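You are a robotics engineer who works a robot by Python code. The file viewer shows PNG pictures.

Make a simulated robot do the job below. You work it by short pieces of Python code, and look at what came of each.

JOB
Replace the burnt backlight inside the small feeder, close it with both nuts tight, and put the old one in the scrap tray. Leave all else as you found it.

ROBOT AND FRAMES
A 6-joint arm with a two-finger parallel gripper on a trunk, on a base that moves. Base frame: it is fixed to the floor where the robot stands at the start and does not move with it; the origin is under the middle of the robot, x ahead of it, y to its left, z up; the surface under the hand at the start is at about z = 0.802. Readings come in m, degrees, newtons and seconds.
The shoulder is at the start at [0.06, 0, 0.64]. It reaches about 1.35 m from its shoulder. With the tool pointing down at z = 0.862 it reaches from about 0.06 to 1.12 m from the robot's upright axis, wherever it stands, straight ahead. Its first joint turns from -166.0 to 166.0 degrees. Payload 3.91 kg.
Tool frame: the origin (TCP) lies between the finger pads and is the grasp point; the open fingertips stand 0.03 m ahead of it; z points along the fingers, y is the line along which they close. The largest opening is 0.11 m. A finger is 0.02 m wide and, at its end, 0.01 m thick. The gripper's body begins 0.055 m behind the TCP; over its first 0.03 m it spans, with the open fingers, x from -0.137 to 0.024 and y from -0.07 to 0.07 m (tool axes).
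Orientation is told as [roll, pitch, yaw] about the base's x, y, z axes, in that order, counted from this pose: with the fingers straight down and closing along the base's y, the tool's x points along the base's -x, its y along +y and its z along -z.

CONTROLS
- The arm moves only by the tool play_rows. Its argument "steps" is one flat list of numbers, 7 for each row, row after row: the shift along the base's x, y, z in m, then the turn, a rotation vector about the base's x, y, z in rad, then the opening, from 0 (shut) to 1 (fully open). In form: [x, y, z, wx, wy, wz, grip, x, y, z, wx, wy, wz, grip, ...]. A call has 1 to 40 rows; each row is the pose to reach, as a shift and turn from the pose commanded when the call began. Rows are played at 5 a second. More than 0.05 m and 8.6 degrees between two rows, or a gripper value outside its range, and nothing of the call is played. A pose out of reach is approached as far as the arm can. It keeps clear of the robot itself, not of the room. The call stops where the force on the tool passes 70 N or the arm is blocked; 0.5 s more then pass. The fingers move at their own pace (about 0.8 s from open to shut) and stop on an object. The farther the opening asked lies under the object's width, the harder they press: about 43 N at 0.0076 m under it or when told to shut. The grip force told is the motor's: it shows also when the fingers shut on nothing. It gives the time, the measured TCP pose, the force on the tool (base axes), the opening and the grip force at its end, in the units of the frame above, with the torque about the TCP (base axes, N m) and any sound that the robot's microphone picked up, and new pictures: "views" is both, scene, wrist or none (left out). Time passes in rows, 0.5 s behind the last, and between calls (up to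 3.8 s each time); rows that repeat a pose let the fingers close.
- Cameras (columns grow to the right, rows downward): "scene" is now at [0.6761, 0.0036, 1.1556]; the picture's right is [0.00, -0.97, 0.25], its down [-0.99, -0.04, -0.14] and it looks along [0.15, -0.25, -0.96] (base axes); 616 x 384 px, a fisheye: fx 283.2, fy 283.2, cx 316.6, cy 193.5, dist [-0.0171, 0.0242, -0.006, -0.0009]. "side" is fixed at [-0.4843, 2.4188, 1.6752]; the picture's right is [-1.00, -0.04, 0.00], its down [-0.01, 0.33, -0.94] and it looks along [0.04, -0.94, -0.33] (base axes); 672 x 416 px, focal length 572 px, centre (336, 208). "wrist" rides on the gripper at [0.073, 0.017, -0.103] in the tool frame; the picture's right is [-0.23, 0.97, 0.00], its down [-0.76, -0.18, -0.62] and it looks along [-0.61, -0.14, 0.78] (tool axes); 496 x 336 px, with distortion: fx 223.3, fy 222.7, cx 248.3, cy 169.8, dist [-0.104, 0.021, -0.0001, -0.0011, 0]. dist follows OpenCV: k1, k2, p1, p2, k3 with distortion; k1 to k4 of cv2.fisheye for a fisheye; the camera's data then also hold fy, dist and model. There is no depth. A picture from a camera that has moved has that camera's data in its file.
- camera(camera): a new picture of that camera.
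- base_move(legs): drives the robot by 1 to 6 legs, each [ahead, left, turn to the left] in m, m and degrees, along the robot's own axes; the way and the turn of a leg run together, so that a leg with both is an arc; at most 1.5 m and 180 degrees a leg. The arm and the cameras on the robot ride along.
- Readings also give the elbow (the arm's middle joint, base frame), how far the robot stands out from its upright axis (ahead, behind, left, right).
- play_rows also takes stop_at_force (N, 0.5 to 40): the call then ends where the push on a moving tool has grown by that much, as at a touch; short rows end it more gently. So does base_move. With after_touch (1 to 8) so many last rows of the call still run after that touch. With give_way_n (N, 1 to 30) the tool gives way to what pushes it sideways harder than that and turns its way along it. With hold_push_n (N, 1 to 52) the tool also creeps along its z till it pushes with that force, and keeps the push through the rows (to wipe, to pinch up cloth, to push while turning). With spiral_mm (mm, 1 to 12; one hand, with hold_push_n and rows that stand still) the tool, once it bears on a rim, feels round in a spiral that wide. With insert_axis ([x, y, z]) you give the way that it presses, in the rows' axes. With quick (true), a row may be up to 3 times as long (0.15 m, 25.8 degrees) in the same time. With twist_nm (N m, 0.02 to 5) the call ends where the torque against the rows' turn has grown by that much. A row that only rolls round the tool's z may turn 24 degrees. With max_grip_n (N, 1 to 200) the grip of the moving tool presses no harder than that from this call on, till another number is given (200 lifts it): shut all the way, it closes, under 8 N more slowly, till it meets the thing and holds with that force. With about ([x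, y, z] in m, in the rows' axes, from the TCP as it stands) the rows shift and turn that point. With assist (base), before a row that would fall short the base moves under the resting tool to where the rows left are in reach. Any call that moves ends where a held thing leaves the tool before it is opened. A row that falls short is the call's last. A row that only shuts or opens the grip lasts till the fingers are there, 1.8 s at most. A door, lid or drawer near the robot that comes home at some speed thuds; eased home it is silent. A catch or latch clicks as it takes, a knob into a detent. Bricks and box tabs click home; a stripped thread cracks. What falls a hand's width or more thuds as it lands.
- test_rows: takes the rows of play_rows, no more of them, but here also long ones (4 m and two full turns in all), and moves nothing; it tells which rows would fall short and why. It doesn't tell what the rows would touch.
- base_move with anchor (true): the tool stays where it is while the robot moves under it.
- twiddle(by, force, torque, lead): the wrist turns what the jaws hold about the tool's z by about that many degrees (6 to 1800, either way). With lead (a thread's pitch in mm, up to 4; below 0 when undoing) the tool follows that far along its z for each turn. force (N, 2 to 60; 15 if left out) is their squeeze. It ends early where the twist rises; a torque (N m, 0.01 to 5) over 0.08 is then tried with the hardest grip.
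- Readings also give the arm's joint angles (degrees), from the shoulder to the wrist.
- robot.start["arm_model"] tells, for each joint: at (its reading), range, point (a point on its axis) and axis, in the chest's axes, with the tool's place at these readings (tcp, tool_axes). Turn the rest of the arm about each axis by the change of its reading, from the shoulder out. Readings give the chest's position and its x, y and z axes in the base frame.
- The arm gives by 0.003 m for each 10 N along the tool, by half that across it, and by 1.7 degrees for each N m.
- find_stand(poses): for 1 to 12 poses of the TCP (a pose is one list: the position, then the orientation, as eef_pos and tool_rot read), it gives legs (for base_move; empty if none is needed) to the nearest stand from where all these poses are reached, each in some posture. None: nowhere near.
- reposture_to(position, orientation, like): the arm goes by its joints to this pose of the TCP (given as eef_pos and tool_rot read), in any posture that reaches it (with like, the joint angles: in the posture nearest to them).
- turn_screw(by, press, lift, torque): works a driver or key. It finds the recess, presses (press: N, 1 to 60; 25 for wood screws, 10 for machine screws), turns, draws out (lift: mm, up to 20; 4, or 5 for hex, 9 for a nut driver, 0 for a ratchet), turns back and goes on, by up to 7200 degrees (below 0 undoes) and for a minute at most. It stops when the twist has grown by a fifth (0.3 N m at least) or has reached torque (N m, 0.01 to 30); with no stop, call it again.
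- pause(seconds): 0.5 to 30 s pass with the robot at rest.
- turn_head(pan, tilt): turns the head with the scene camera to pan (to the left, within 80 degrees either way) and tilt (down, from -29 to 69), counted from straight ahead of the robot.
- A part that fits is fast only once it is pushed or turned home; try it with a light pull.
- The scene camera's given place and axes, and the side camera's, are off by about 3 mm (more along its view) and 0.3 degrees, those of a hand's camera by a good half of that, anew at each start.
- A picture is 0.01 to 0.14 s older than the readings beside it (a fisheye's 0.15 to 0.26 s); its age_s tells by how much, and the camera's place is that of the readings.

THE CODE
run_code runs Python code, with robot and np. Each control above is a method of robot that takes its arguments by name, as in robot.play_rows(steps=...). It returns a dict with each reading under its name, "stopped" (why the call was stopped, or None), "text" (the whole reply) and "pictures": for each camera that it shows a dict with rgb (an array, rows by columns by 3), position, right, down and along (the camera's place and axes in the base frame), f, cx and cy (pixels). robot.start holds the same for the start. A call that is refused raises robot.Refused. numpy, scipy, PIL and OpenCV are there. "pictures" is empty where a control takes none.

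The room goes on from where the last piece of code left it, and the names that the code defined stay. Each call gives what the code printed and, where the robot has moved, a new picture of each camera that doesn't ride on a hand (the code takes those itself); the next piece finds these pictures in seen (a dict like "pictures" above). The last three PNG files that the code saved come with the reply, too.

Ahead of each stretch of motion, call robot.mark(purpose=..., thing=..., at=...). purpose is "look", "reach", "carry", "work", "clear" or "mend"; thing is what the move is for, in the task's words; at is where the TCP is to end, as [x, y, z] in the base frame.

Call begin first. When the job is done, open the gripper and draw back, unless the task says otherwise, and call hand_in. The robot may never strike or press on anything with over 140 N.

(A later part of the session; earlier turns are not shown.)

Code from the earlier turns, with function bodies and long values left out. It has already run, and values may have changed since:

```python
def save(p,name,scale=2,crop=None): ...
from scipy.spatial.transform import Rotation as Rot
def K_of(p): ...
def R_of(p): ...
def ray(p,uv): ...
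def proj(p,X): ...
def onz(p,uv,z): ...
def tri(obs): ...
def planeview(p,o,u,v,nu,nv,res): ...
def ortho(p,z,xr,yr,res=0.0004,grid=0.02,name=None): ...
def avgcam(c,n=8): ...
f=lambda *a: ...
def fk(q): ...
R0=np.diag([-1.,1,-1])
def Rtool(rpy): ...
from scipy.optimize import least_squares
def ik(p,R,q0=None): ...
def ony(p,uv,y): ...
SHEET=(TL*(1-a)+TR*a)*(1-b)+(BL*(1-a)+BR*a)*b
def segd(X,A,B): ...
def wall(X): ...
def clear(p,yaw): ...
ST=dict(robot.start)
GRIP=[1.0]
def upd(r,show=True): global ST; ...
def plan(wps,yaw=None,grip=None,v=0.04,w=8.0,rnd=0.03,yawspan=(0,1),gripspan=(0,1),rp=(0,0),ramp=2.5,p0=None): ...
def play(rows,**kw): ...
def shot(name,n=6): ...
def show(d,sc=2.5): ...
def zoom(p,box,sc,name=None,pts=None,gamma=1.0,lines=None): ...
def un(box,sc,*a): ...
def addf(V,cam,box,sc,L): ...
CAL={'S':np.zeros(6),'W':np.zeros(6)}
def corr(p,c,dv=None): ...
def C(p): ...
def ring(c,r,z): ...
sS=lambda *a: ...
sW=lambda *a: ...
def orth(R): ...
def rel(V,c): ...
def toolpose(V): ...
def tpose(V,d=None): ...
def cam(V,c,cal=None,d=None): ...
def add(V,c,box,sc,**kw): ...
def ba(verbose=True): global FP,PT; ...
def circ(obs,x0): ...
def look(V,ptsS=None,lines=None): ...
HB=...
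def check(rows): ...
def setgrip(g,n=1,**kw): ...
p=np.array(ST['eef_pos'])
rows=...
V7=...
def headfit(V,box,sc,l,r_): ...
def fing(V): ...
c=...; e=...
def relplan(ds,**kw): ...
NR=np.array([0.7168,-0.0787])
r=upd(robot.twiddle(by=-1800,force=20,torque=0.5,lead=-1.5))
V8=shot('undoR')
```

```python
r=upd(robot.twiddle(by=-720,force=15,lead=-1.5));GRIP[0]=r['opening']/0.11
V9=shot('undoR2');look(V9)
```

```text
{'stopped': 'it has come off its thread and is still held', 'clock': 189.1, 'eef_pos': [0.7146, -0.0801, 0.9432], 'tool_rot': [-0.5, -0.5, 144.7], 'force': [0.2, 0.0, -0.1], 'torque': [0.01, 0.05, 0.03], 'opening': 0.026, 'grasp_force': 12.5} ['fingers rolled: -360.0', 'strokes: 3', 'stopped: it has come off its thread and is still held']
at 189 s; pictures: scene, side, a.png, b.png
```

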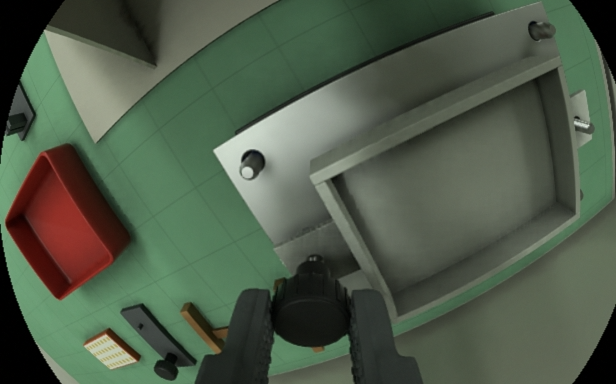

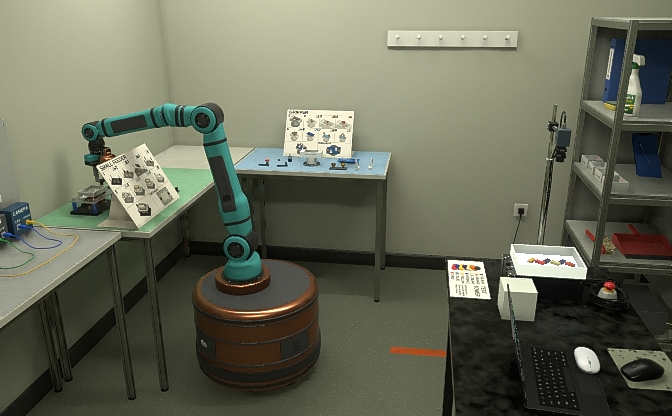

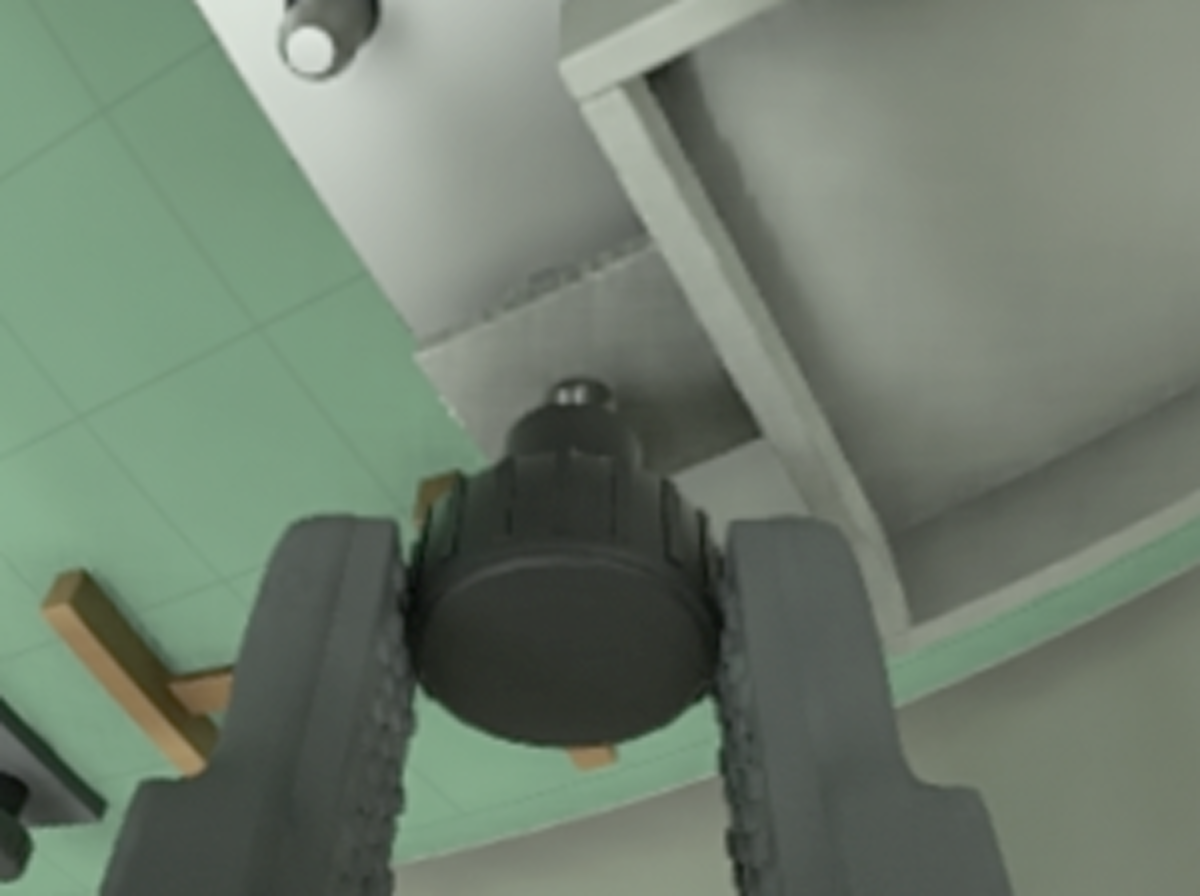

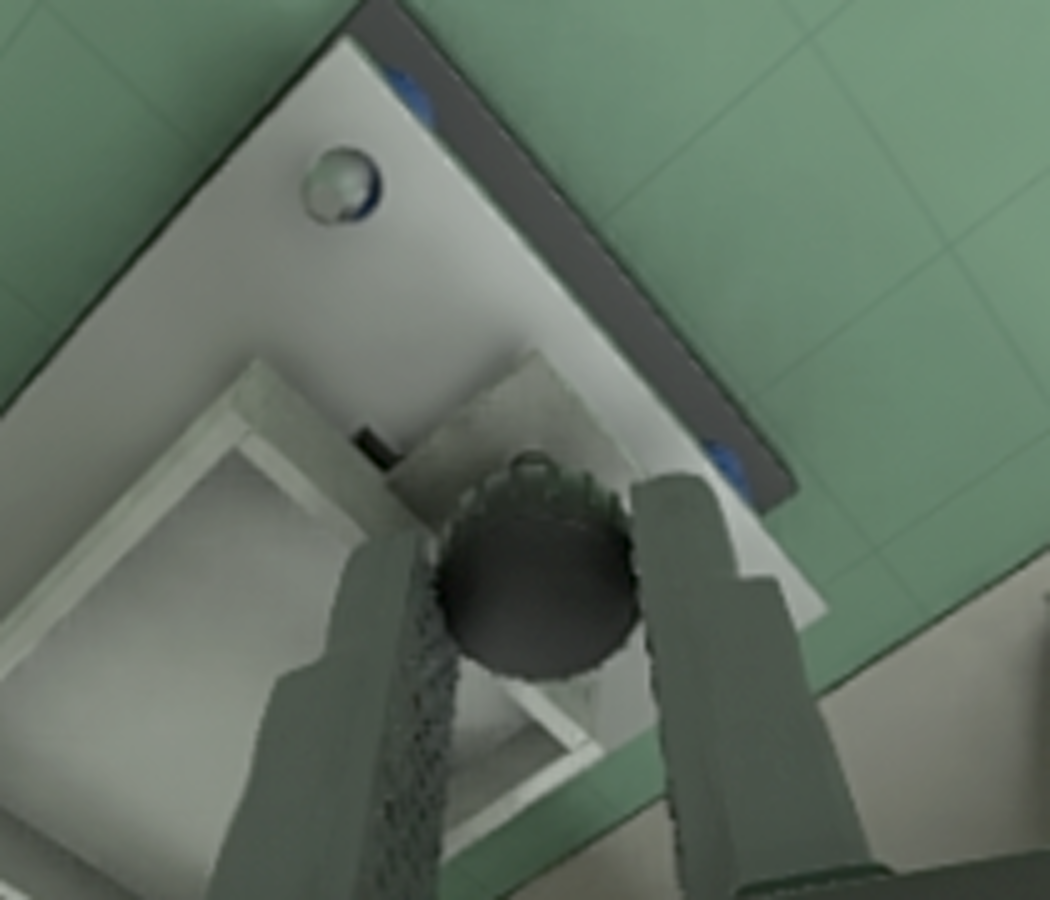

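```python
p=np.array(ST['eef_pos']);GRIP[0]=0
rows=plan([(p[0],p[1],0.985),(0.729,-0.3194,0.96),(0.729,-0.3194,0.882)],yaw=60,rnd=0.035,yawspan=(0.08,0.88),v=0.035,ramp=3.5)
if check(rows)>0.008:
    robot.mark(purpose='carry',thing='right nut',at=[0.729,-0.3194,0.86])
    r=play(rows,max_grip_n=20);V10=shot('holderN');look(V10,np.r_[fing(V10),[PT['pinN']]])
```

```text
rows 17 wall, hand-sheet, forearm-sheet [0.0438 0.0327 0.0437] q6 -86.0
{'stopped': None, 'clock': 193.5, 'eef_pos': [0.7295, -0.3226, 0.8806], 'tool_rot': [0.2, 0.1, 60.3], 'force': [-0.7, -0.7, -0.3], 'torque': [-0.01, 0.02, 0.0], 'opening': 0.0259, 'grasp_force': 15.9} ["joints allow a turn about the tool's z of: [250.0, -80.0]"]
at 194 s; pictures: scene, side, a.png, b.png
```

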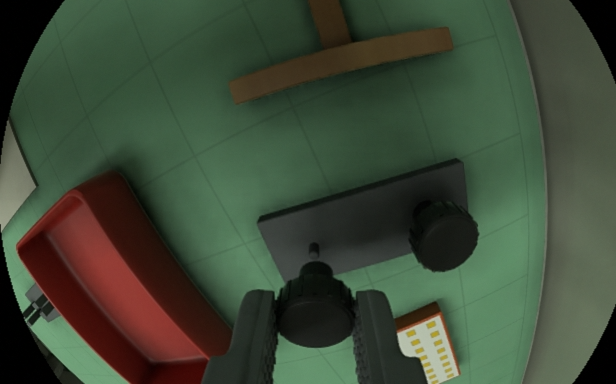

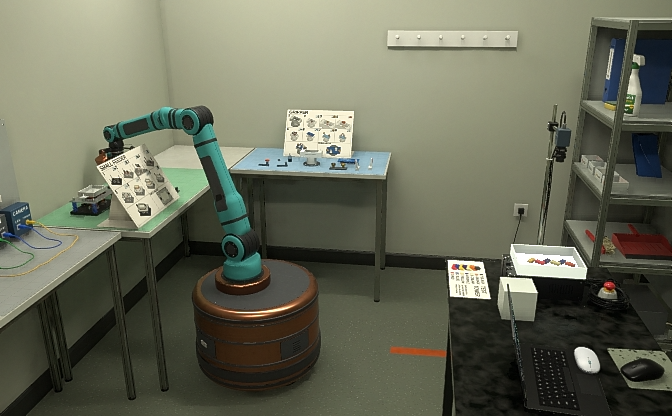

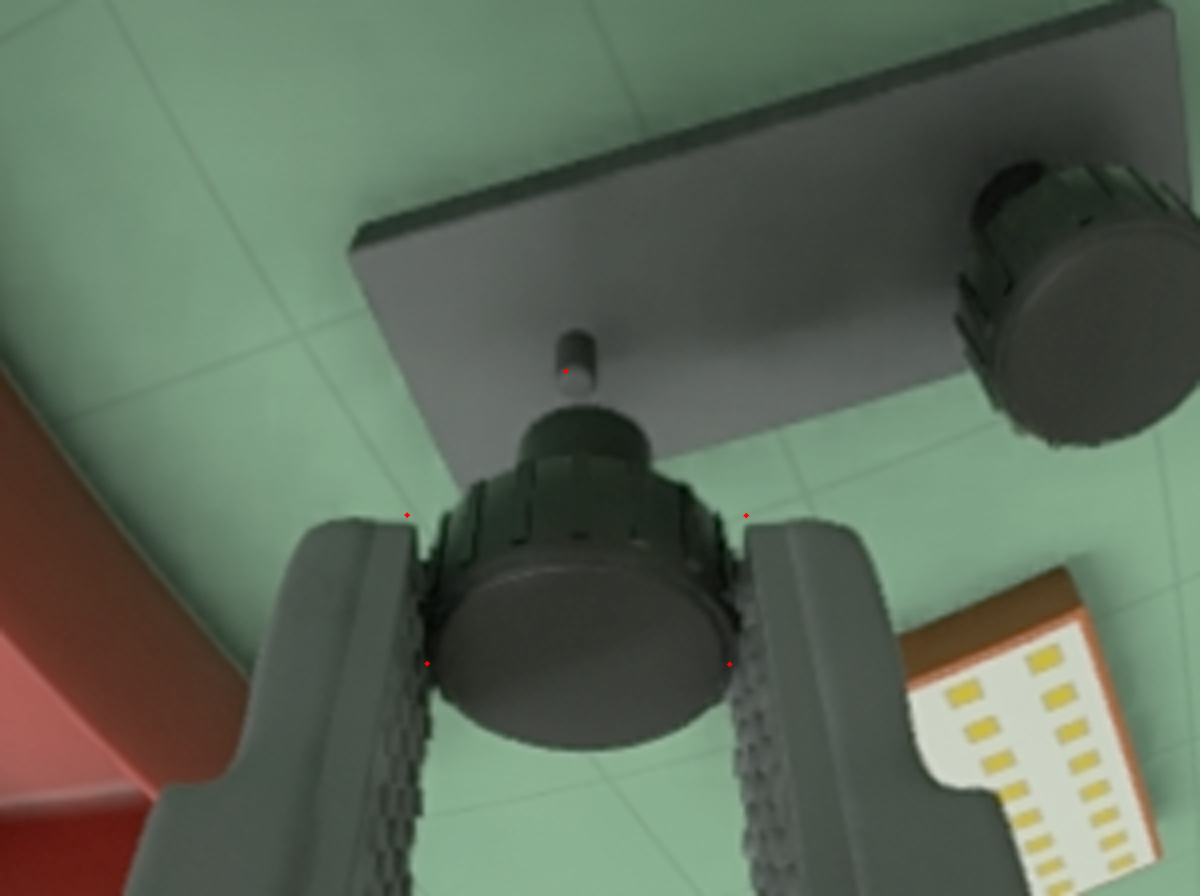

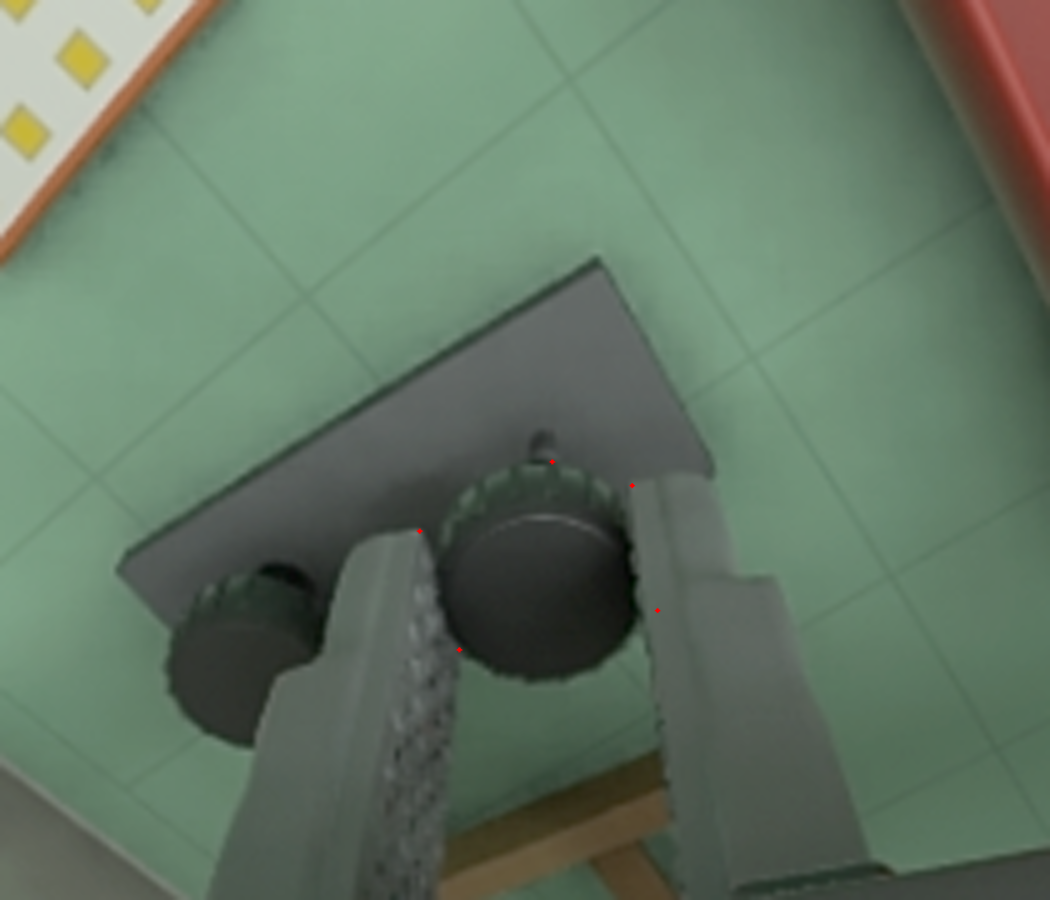

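```python
headfit(V10,(170,160),4,(414,525),(748,526))
def st(V,a,b): X,e=tri([(cam(V,'S'),sS(*a)[0]),(cam(V,'W'),sW(*b)[0])]);print(X,e);return X
pin=st(V10,(577,380),(544,452));cc=st(V10,(350,253),(716,476))
c,e=circ([(cam(V10,'S'),sS(585,564,443,650,727,650)),(cam(V10,'W'),sW(540,516,452,590,628,588))],[.73,-.32,.86,.012]);print(c,e)
p,Rt=tpose(V10);print(p,'nut top in tool',(c[:3]-p)@Rt)
print(onz(cam(V10,'S'),sS(585,404,520,452,651,452),c[2]-.028))
print(onz(cam(V10,'S'),sS(577,380),.8166),onz(cam(V10,'W'),sW(544,452),.8166))
```

```text
head [-0.0026 -0.0054] [-0.6  0.   0.6 -0. ]
[ 0.7292 -0.321   0.8145] [array([0.2, 0. ]), array([ 0.1, -0. ])]
[ 0.7128 -0.2965  0.8086] [array([-0.1, -0. ]), array([-0.1, -0. ])]
[ 0.7306 -0.3207  0.8585  0.0115] 0.32
[ 0.7304 -0.3208  0.8816] nut top in tool [-0.0002 -0.0003  0.0231]
[[ 0.734  -0.3146  0.8305]
 [ 0.7252 -0.3166  0.8305]
 [ 0.7367 -0.3232  0.8305]]
[[ 0.7298 -0.3197  0.8166]] [[ 0.7287 -0.3217  0.8166]]
at 194 s; pictures: none, as the robot has not moved
```

```python
r=play(relplan([(-0.0014,-0.0001,-0.008),(-0.0014,-0.0001,-0.025)],v=0.004,rnd=0.003),stop_at_force=3,max_grip_n=20)
V11=shot('holderN2');look(V11);print(toolpose(V11)[0])
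```

```text
{'stopped': "stopped in row 9: the force on the tool changed by as much as was asked; the commanded pose now lies on the row's line, as far along as the tool got", 'clock': 195.9, 'eef_pos': [0.7289, -0.3199, 0.8606], 'tool_rot': [0.2, 0.1, 60.3], 'force': [-0.1, 0.1, 0.0], 'torque': [0.0, -0.02, -0.01], 'opening': 0.0259, 'grasp_force': 16.4} ["joints allow a turn about the tool's z of: [250.0, -80.0]", "stopped in row 9: the force on the tool changed by as much as was asked; the commanded pose now lies on the row's line, as far along as the tool got"]
[ 0.7296 -0.3197  0.8606]
at 196 s; pictures: scene, side, a.png, b.png
```

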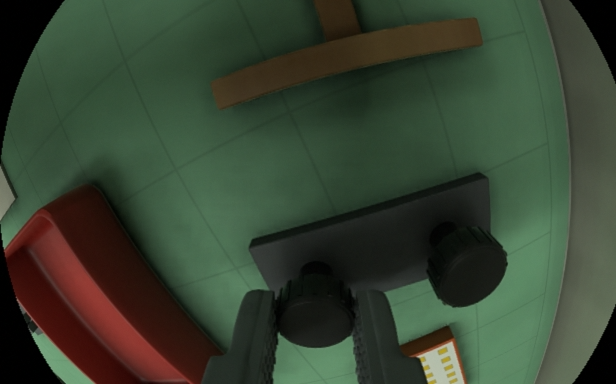

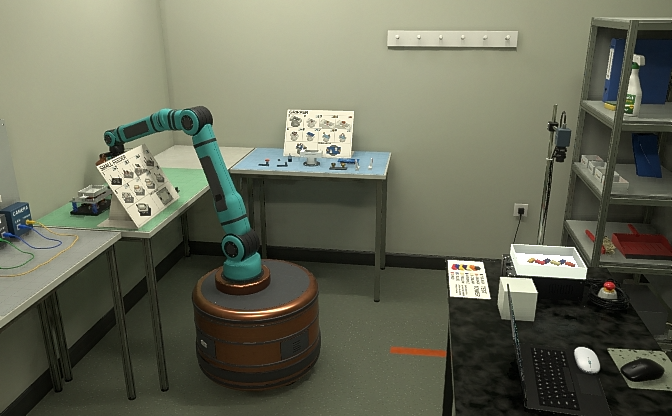

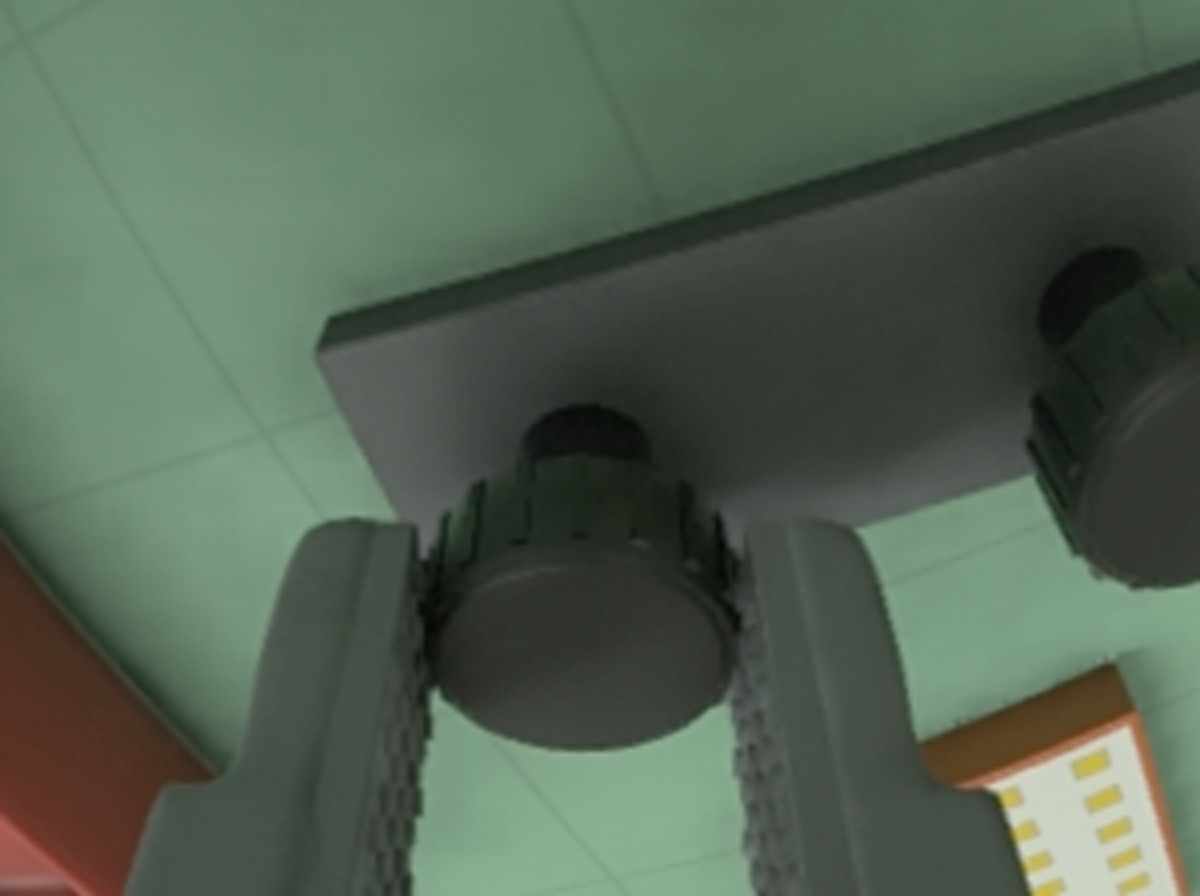

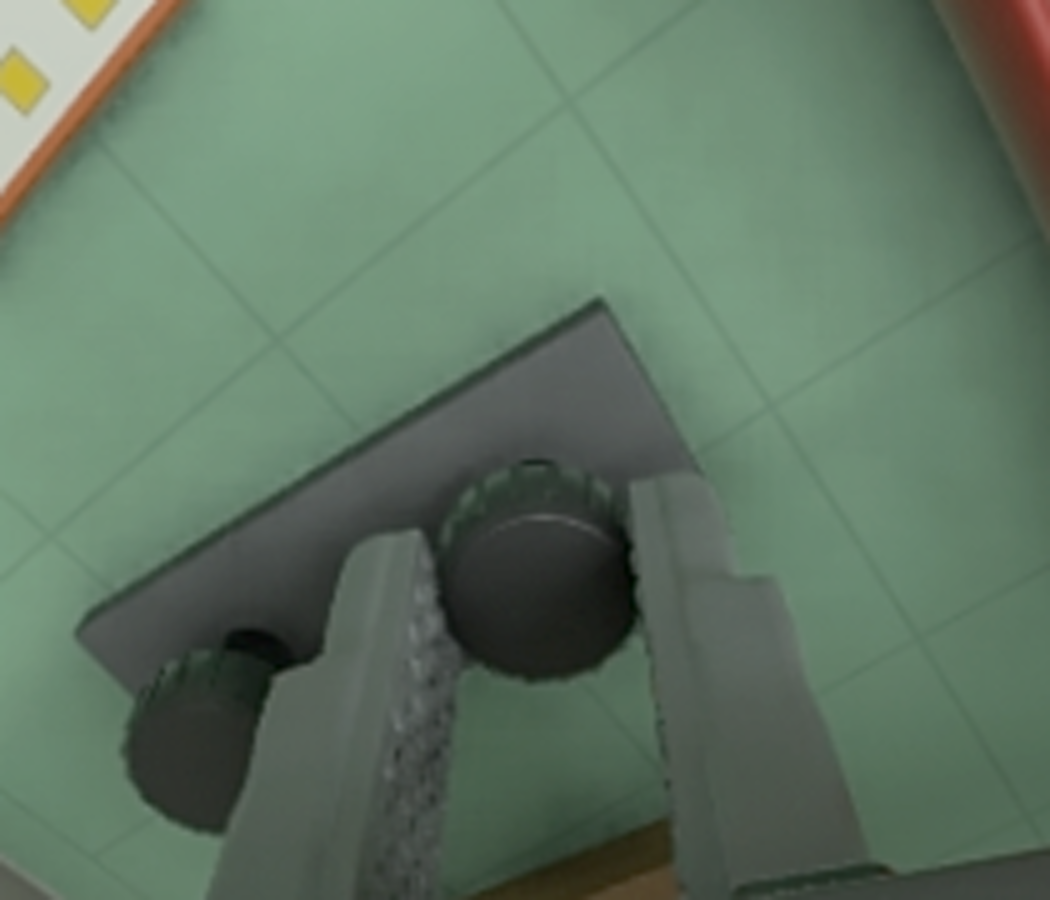

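```python
robot.mark(purpose='clear',thing='right nut',at=[0.729,-0.32,0.89])
setgrip(0.37)
p=np.array(ST['eef_pos']);TC=np.array([0.7255,-0.006])
rows=plan([(p[0],p[1],0.905),(0.715,-0.22,0.985),(*TC,0.995),(*TC,0.955)],yaw=-97.3,grip=0.92,rnd=0.035,yawspan=(0.1,0.97),gripspan=(0.15,0.6),v=0.035,w=8.4)
if check(rows)>0.008:
    robot.mark(purpose='reach',thing='feeder platform (cover)',at=[*TC,0.912])
    r=play(rows);V12=shot('tray');show(V12)
```

```text
{'stopped': None, 'clock': 196.5, 'eef_pos': [0.7286, -0.3194, 0.8606], 'tool_rot': [0.2, 0.1, 60.3], 'force': [0.8, -0.1, 0.6], 'torque': [-0.03, -0.01, -0.03], 'opening': 0.0409, 'grasp_force': 0.1} ['mean force: [-0.01, 0.13, 0.03]', "joints allow a turn about the tool's z of: [250.0, -80.0]"]
rows 23 wall, hand-sheet, forearm-sheet [0.0169 0.0849 0.036 ] q6 97.0
{'stopped': None, 'clock': 202.1, 'eef_pos': [0.727, -0.0057, 0.9554], 'tool_rot': [-0.5, 0.1, -97.7], 'force': [1.0, -0.9, 0.4], 'torque': [0.02, 0.0, -0.01], 'opening': 0.1023, 'grasp_force': 0.1} ["joints allow a turn about the tool's z of: [70.0, -270.0]"]
at 202 s; pictures: scene, side, s.png, w.png
```

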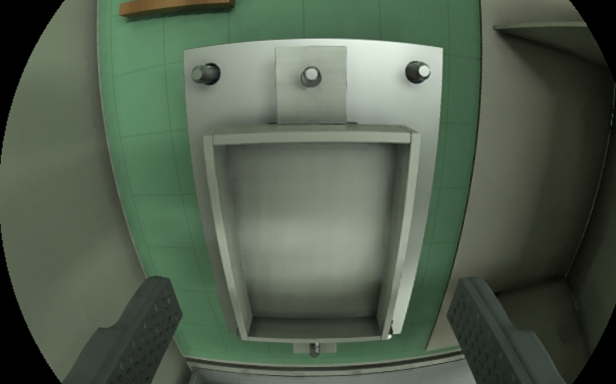

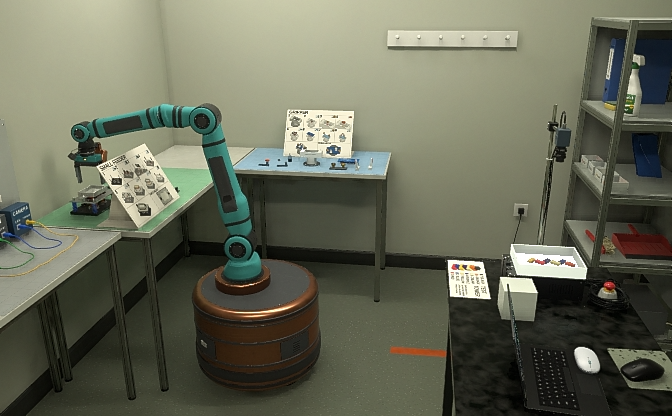

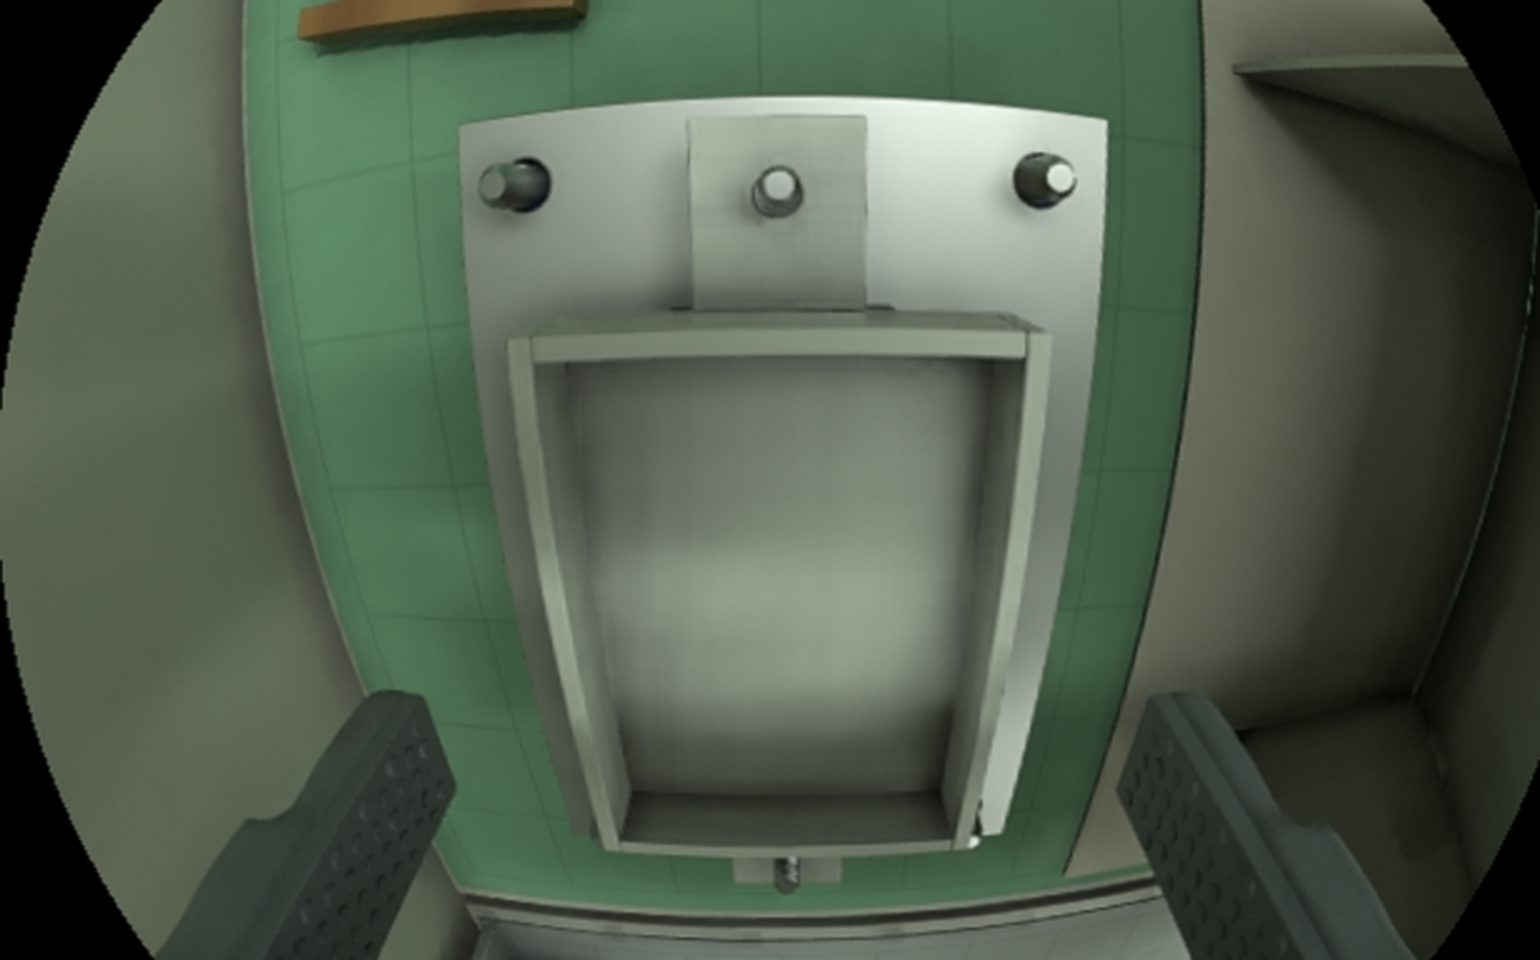

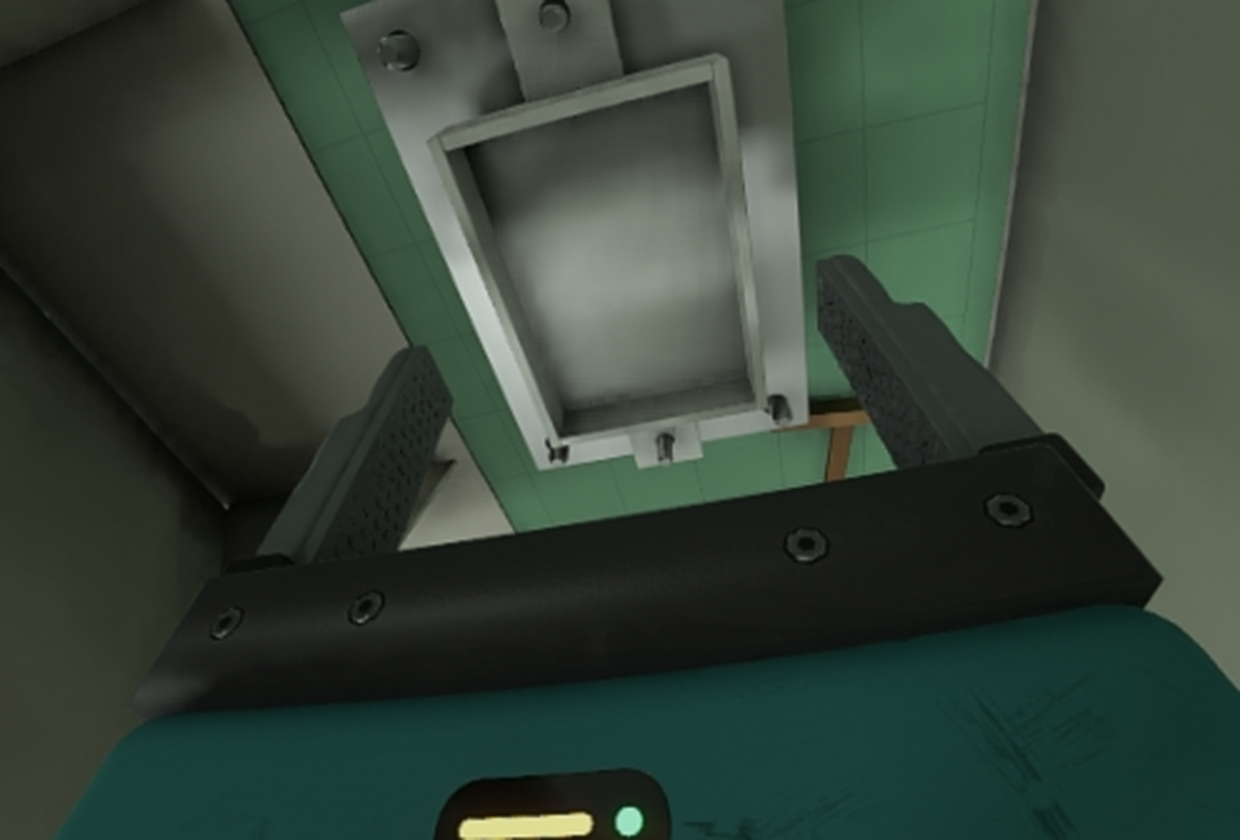

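```python
headfit(V12,(0,0),2.5,(423,698),(1150,700))
addf(V12,'W',(0,0),2.5,[((1,-1),(426,347)),((-1,-1),(453,401)),((1,1),(818,262)),((-1,1),(819,329))])
add(V12,'S',(0,0),2.5,tFR12=(508,339),tNR12=(1051,333),tFL12=(605,850),tNL12=(967,849),sR12=(778,184),sL12=(787,884),pNR=(1060,177),pFR=(494,187),dFR12=(459,126),dNR12=(1107,121),dNL12=(1001,833),eFR12=(689,118),eNR12=(866,115))
add(V12,'W',(0,0),2.5,tNL12=(429,142),tFL12=(726,59),tNR12=(555,449),tFR12=(766,406),sR12=(665,459),sL12=(552,15),dNL12=(340,13),dNR12=(539,470),dFR12=(808,423),eFR12=(703,456),eNR12=(638,468))
ba(False)
for k in PT:
    if k.endswith('12') or k[0]=='p': print(k,PT[k])
T=np.array([PT[k] for k in('tFL12','tNL12','tFR12','tNR12')]);ax=(T[0]+T[1]-T[2]-T[3]);ay=T[0]+T[2]-T[1]-T[3]
p,Rt=tpose(V12);print(V12['d'],T.mean(0),T.mean(0)-p,np.degrees(np.arctan2(-ax[0],ax[1])),np.degrees(np.arctan2(ay[1],ay[0])))
def rpy(R): return Rot.from_matrix(R@R0).as_euler('xyz',degrees=True)
print(rpy(Rt),CAL,FP)
```

```text
head [0.0004 0.0028] [ 0.3  0.3 -0.2 -0.3]
dFR12 [ 0.7743 -0.1049  0.8654]
dNL12 [0.6763 0.0933 0.8667]
dNR12 [ 0.6521 -0.0885  0.866 ]
eFR12 [ 0.7281 -0.0932  0.8812]
eNR12 [ 0.7006 -0.0897  0.8817]
pFL [0.7836 0.0647 0.8777]
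pNL [0.6883 0.0771 0.8783]
pNR [ 0.6685 -0.0774  0.8793]
pinF [ 0.7838 -0.3315  0.8158]
pinN [ 0.7289 -0.3196  0.8163]
sL12 [0.7353 0.0682 0.893 ]
sR12 [ 0.7157 -0.0798  0.8923]
tFL12 [0.7722 0.0444 0.8987]
tFR12 [ 0.7584 -0.0646  0.8969]
tNL12 [0.6937 0.054  0.8994]
tNR12 [ 0.6794 -0.0547  0.899 ]
[ 0.0003  0.0005 -0.0001  0.0006 -0.0004 -0.0001  0.0009  0.0033] [ 0.7259 -0.0052  0.8985] [ 0.0004 -0.0001 -0.0565] -7.337702785275266 -7.091613100955051
[ -0.4274   0.1517 -97.6874] {'S': array([ 0.0016,  0.0033, -0.003 ,  0.0013, -0.0018,  0.0017]), 'W': array([-0.0005,  0.0008,  0.0032,  0.0034, -0.0005,  0.0011])} [0.0095 0.001  0.0298]
at 202 s; pictures: none, as the robot has not moved
```

```python
def trust(V): p,Rt=tpose(V);ST['eef_pos']=list(p);ST['tool_rot']=list(rpy(Rt))
trust(V12)
rows=relplan([(0.0004,-0.0001,-0.0415)],yaw=-97.3,v=0.02,grip=0.85)
rows=np.vstack([rows,np.r_[rows[-1,:6],0]])
r=play(rows,max_grip_n=25)
V13=shot('traygrip');show(V13,2);print(toolpose(V13)[0],rpy(toolpose(V13)[1]))
```

```text
{'stopped': None, 'clock': 204.3, 'eef_pos': [0.7261, -0.0055, 0.9132], 'tool_rot': [0.0, 0.1, -96.9], 'force': [-0.3, 0.6, 0.5], 'torque': [0.0, 0.04, -0.02], 'opening': 0.0796, 'grasp_force': 19.6} ["joints allow a turn about the tool's z of: [70.0, -270.0]"]
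[ 0.7252 -0.0064  0.9133] [  0.0728   0.0645 -96.9849]
at 204 s; pictures: scene, side, s.png, w.png
```

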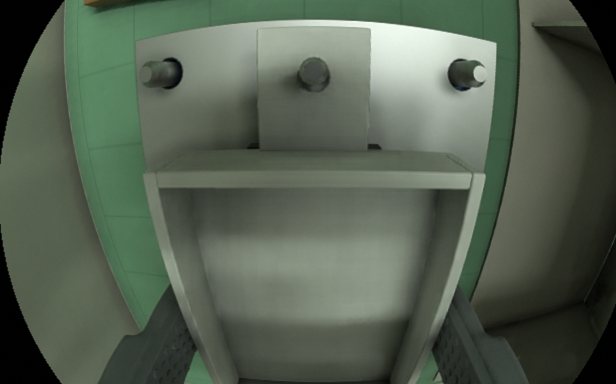

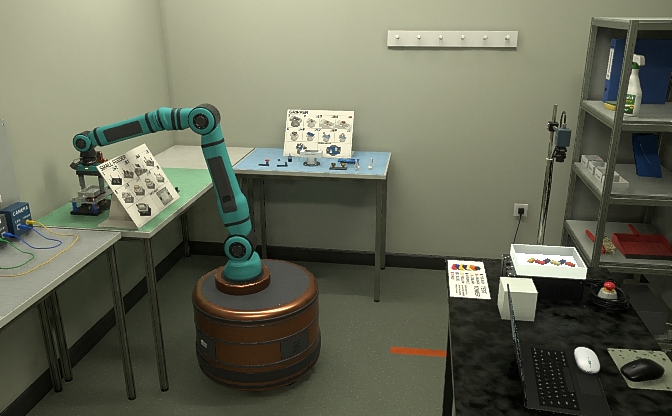

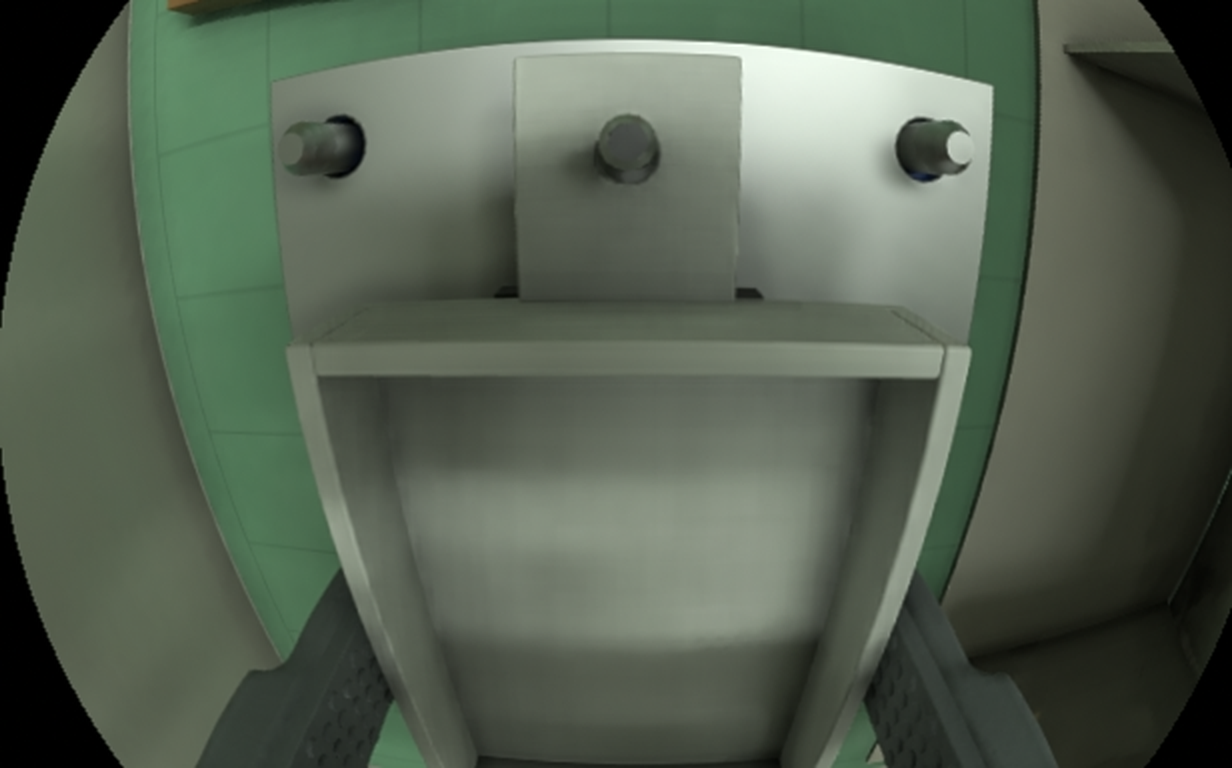

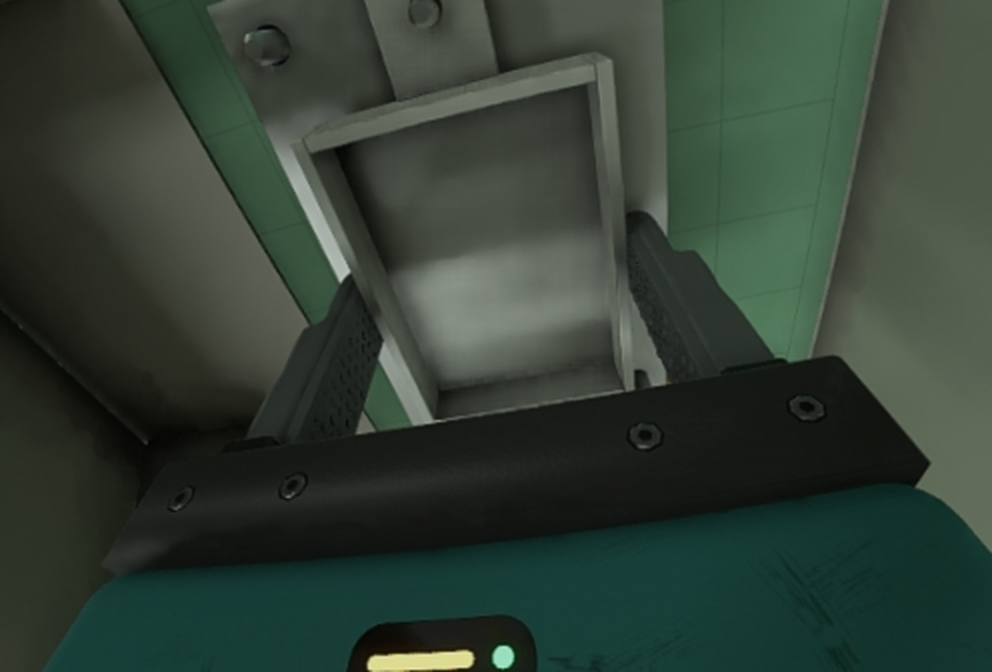

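```python
H2=onz(cam(V7,'W'),sW(517,632,488,652,694,845,668,864),0.8145);H1=np.array([PT[k] for k in('HFR','HFL','HNR','HNL')]);HC=(H2.mean(0)+H1.mean(0))/2;print(H2,HC)
robot.mark(purpose='carry',thing='feeder platform (cover)',at=[HC[0],HC[1],0.85])
r=play(relplan([(0,0,0.02)],v=0.005,ramp=1.5),stop_at_force=8,max_grip_n=25)
V14=shot('traylift')
if r['stopped'] is None and abs(r['force'][2])<3:
    trust(V14);p=np.array(ST['eef_pos'])
    rows=plan([(p[0],p[1],0.965),(HC[0],HC[1],0.955),(HC[0],HC[1],0.866)],yaw=-103.8,rnd=0.03,v=0.03,yawspan=(0.1,0.8))
    if check(rows)>0.008:
        r=play(rows,max_grip_n=25);V15=shot('trayrest');show(V15,2)
else: show(V14,2)
```

```text
[[ 0.7605 -0.1399  0.8145]
 [ 0.759  -0.1492  0.8145]
 [ 0.8458 -0.1602  0.8145]
 [ 0.8457 -0.1705  0.8145]] [ 0.7917 -0.2039  0.8142]
{'stopped': None, 'clock': 205.8, 'eef_pos': [0.7253, -0.0053, 0.9336], 'tool_rot': [0.0, 0.0, -96.9], 'force': [0.1, -0.4, -0.8], 'torque': [-0.02, 0.01, 0.0], 'opening': 0.0795, 'grasp_force': 25.1} ["joints allow a turn about the tool's z of: [70.0, -270.0]"]
rows 13 wall, hand-sheet, forearm-sheet [0.0187 0.111  0.035 ] q6 88.0
{'stopped': None, 'clock': 209.3, 'eef_pos': [0.793, -0.2057, 0.8654], 'tool_rot': [0.0, 0.2, -103.9], 'force': [-0.5, -0.7, -1.5], 'torque': [0.0, 0.01, 0.02], 'opening': 0.0795, 'grasp_force': 25.6} ["joints allow a turn about the tool's z of: [80.0, -260.0]"]
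at 209 s; pictures: scene, side, s.png, w.png
```

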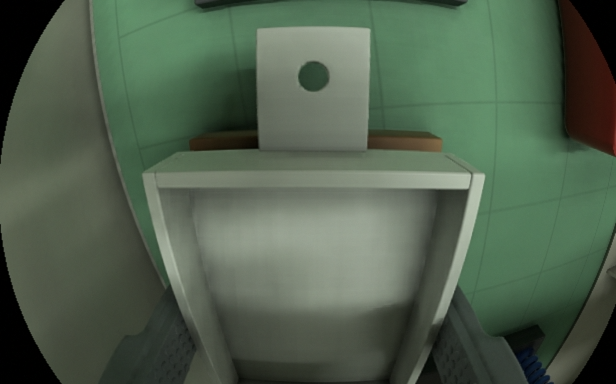

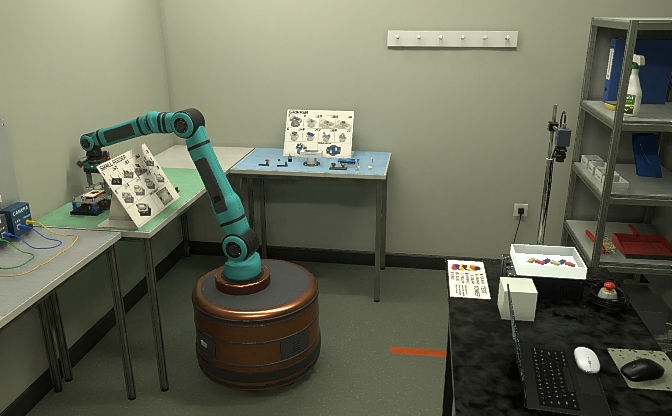

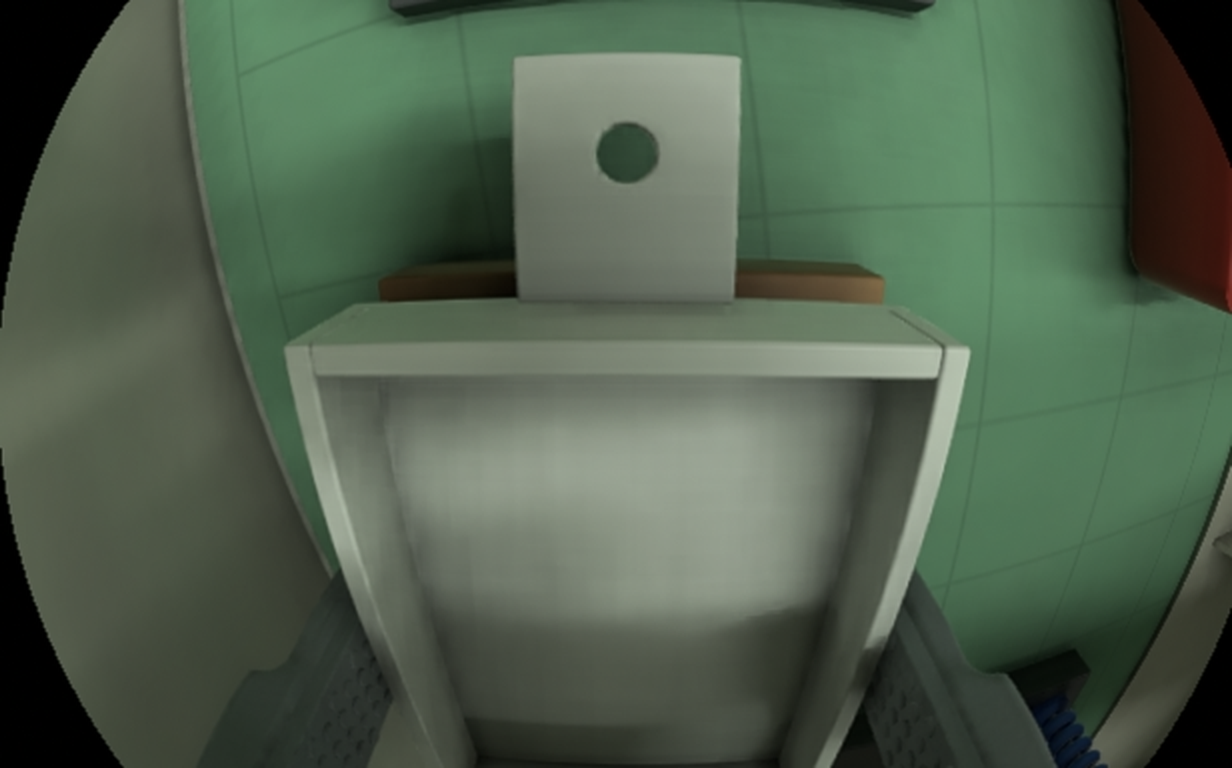

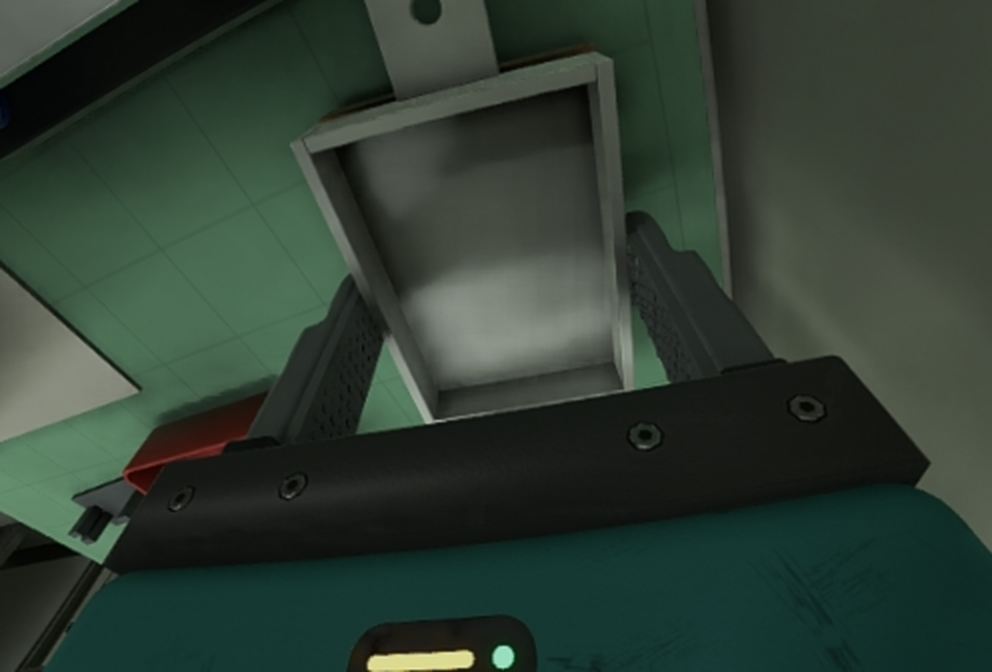

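```python
r=play(relplan([(0,0,-0.02)],v=0.004),stop_at_force=3,max_grip_n=25)
V16=shot('trayrest2');REST=toolpose(V16)[0];print(REST,rpy(toolpose(V16)[1]))
if r['stopped'] and abs(REST[2]-0.8495)<0.003:
    robot.mark(purpose='clear',thing='feeder platform (cover)',at=[REST[0],REST[1],0.9])
    setgrip(0.87);V16b=shot('trayrest3');trust(V16b);p=np.array(ST['eef_pos'])
    rows=plan([(p[0],p[1],0.95),(*TC,0.975),(*TC,0.945)],yaw=-97.3,grip=0.75,rnd=0.04,v=0.035,yawspan=(0.25,0.9),gripspan=(0.4,0.9))
    if check(rows)>0.008:
        robot.mark(purpose='reach',thing='burnt backlight',at=[*TC,0.898])
        r=play(rows);V17=shot('old');show(V17)
```

```text
{'stopped': "stopped in row 8: the force on the tool changed by as much as was asked; the commanded pose now lies on the row's line, as far along as the tool got", 'clock': 211.5, 'eef_pos': [0.7924, -0.2038, 0.8495], 'tool_rot': [0.0, 0.2, -103.9], 'force': [0.9, -0.5, -0.7], 'torque': [-0.02, 0.01, -0.02], 'opening': 0.0795, 'grasp_force': 25.1} ["joints allow a turn about the tool's z of: [80.0, -260.0]", "stopped in row 8: the force on the tool changed by as much as was asked; the commanded pose now lies on the row's line, as far along as the tool got"]
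[ 0.7923 -0.2039  0.8493] [  -0.0706    0.1116 -103.889 ]
{'stopped': None, 'clock': 212.0, 'eef_pos': [0.7918, -0.2048, 0.8487], 'tool_rot': [-0.1, 0.2, -103.9], 'force': [-0.4, -0.2, -0.7], 'torque': [0.02, 0.01, 0.05], 'opening': 0.0958, 'grasp_force': 0.2} ['mean force: [0.19, 0.66, -0.49]', "joints allow a turn about the tool's z of: [80.0, -260.0]"]
rows 12 wall, hand-sheet, forearm-sheet [0.0178 0.1081 0.0297] q6 97.0
{'stopped': None, 'clock': 215.5, 'eef_pos': [0.7233, -0.0047, 0.9466], 'tool_rot': [0.4, -0.4, -97.7], 'force': [0.1, -0.7, 0.5], 'torque': [0.01, -0.02, -0.01], 'opening': 0.0816, 'grasp_force': 0.0} ["joints allow a turn about the tool's z of: [70.0, -270.0]"]
at 216 s; pictures: scene, side, s.png, w.png
```

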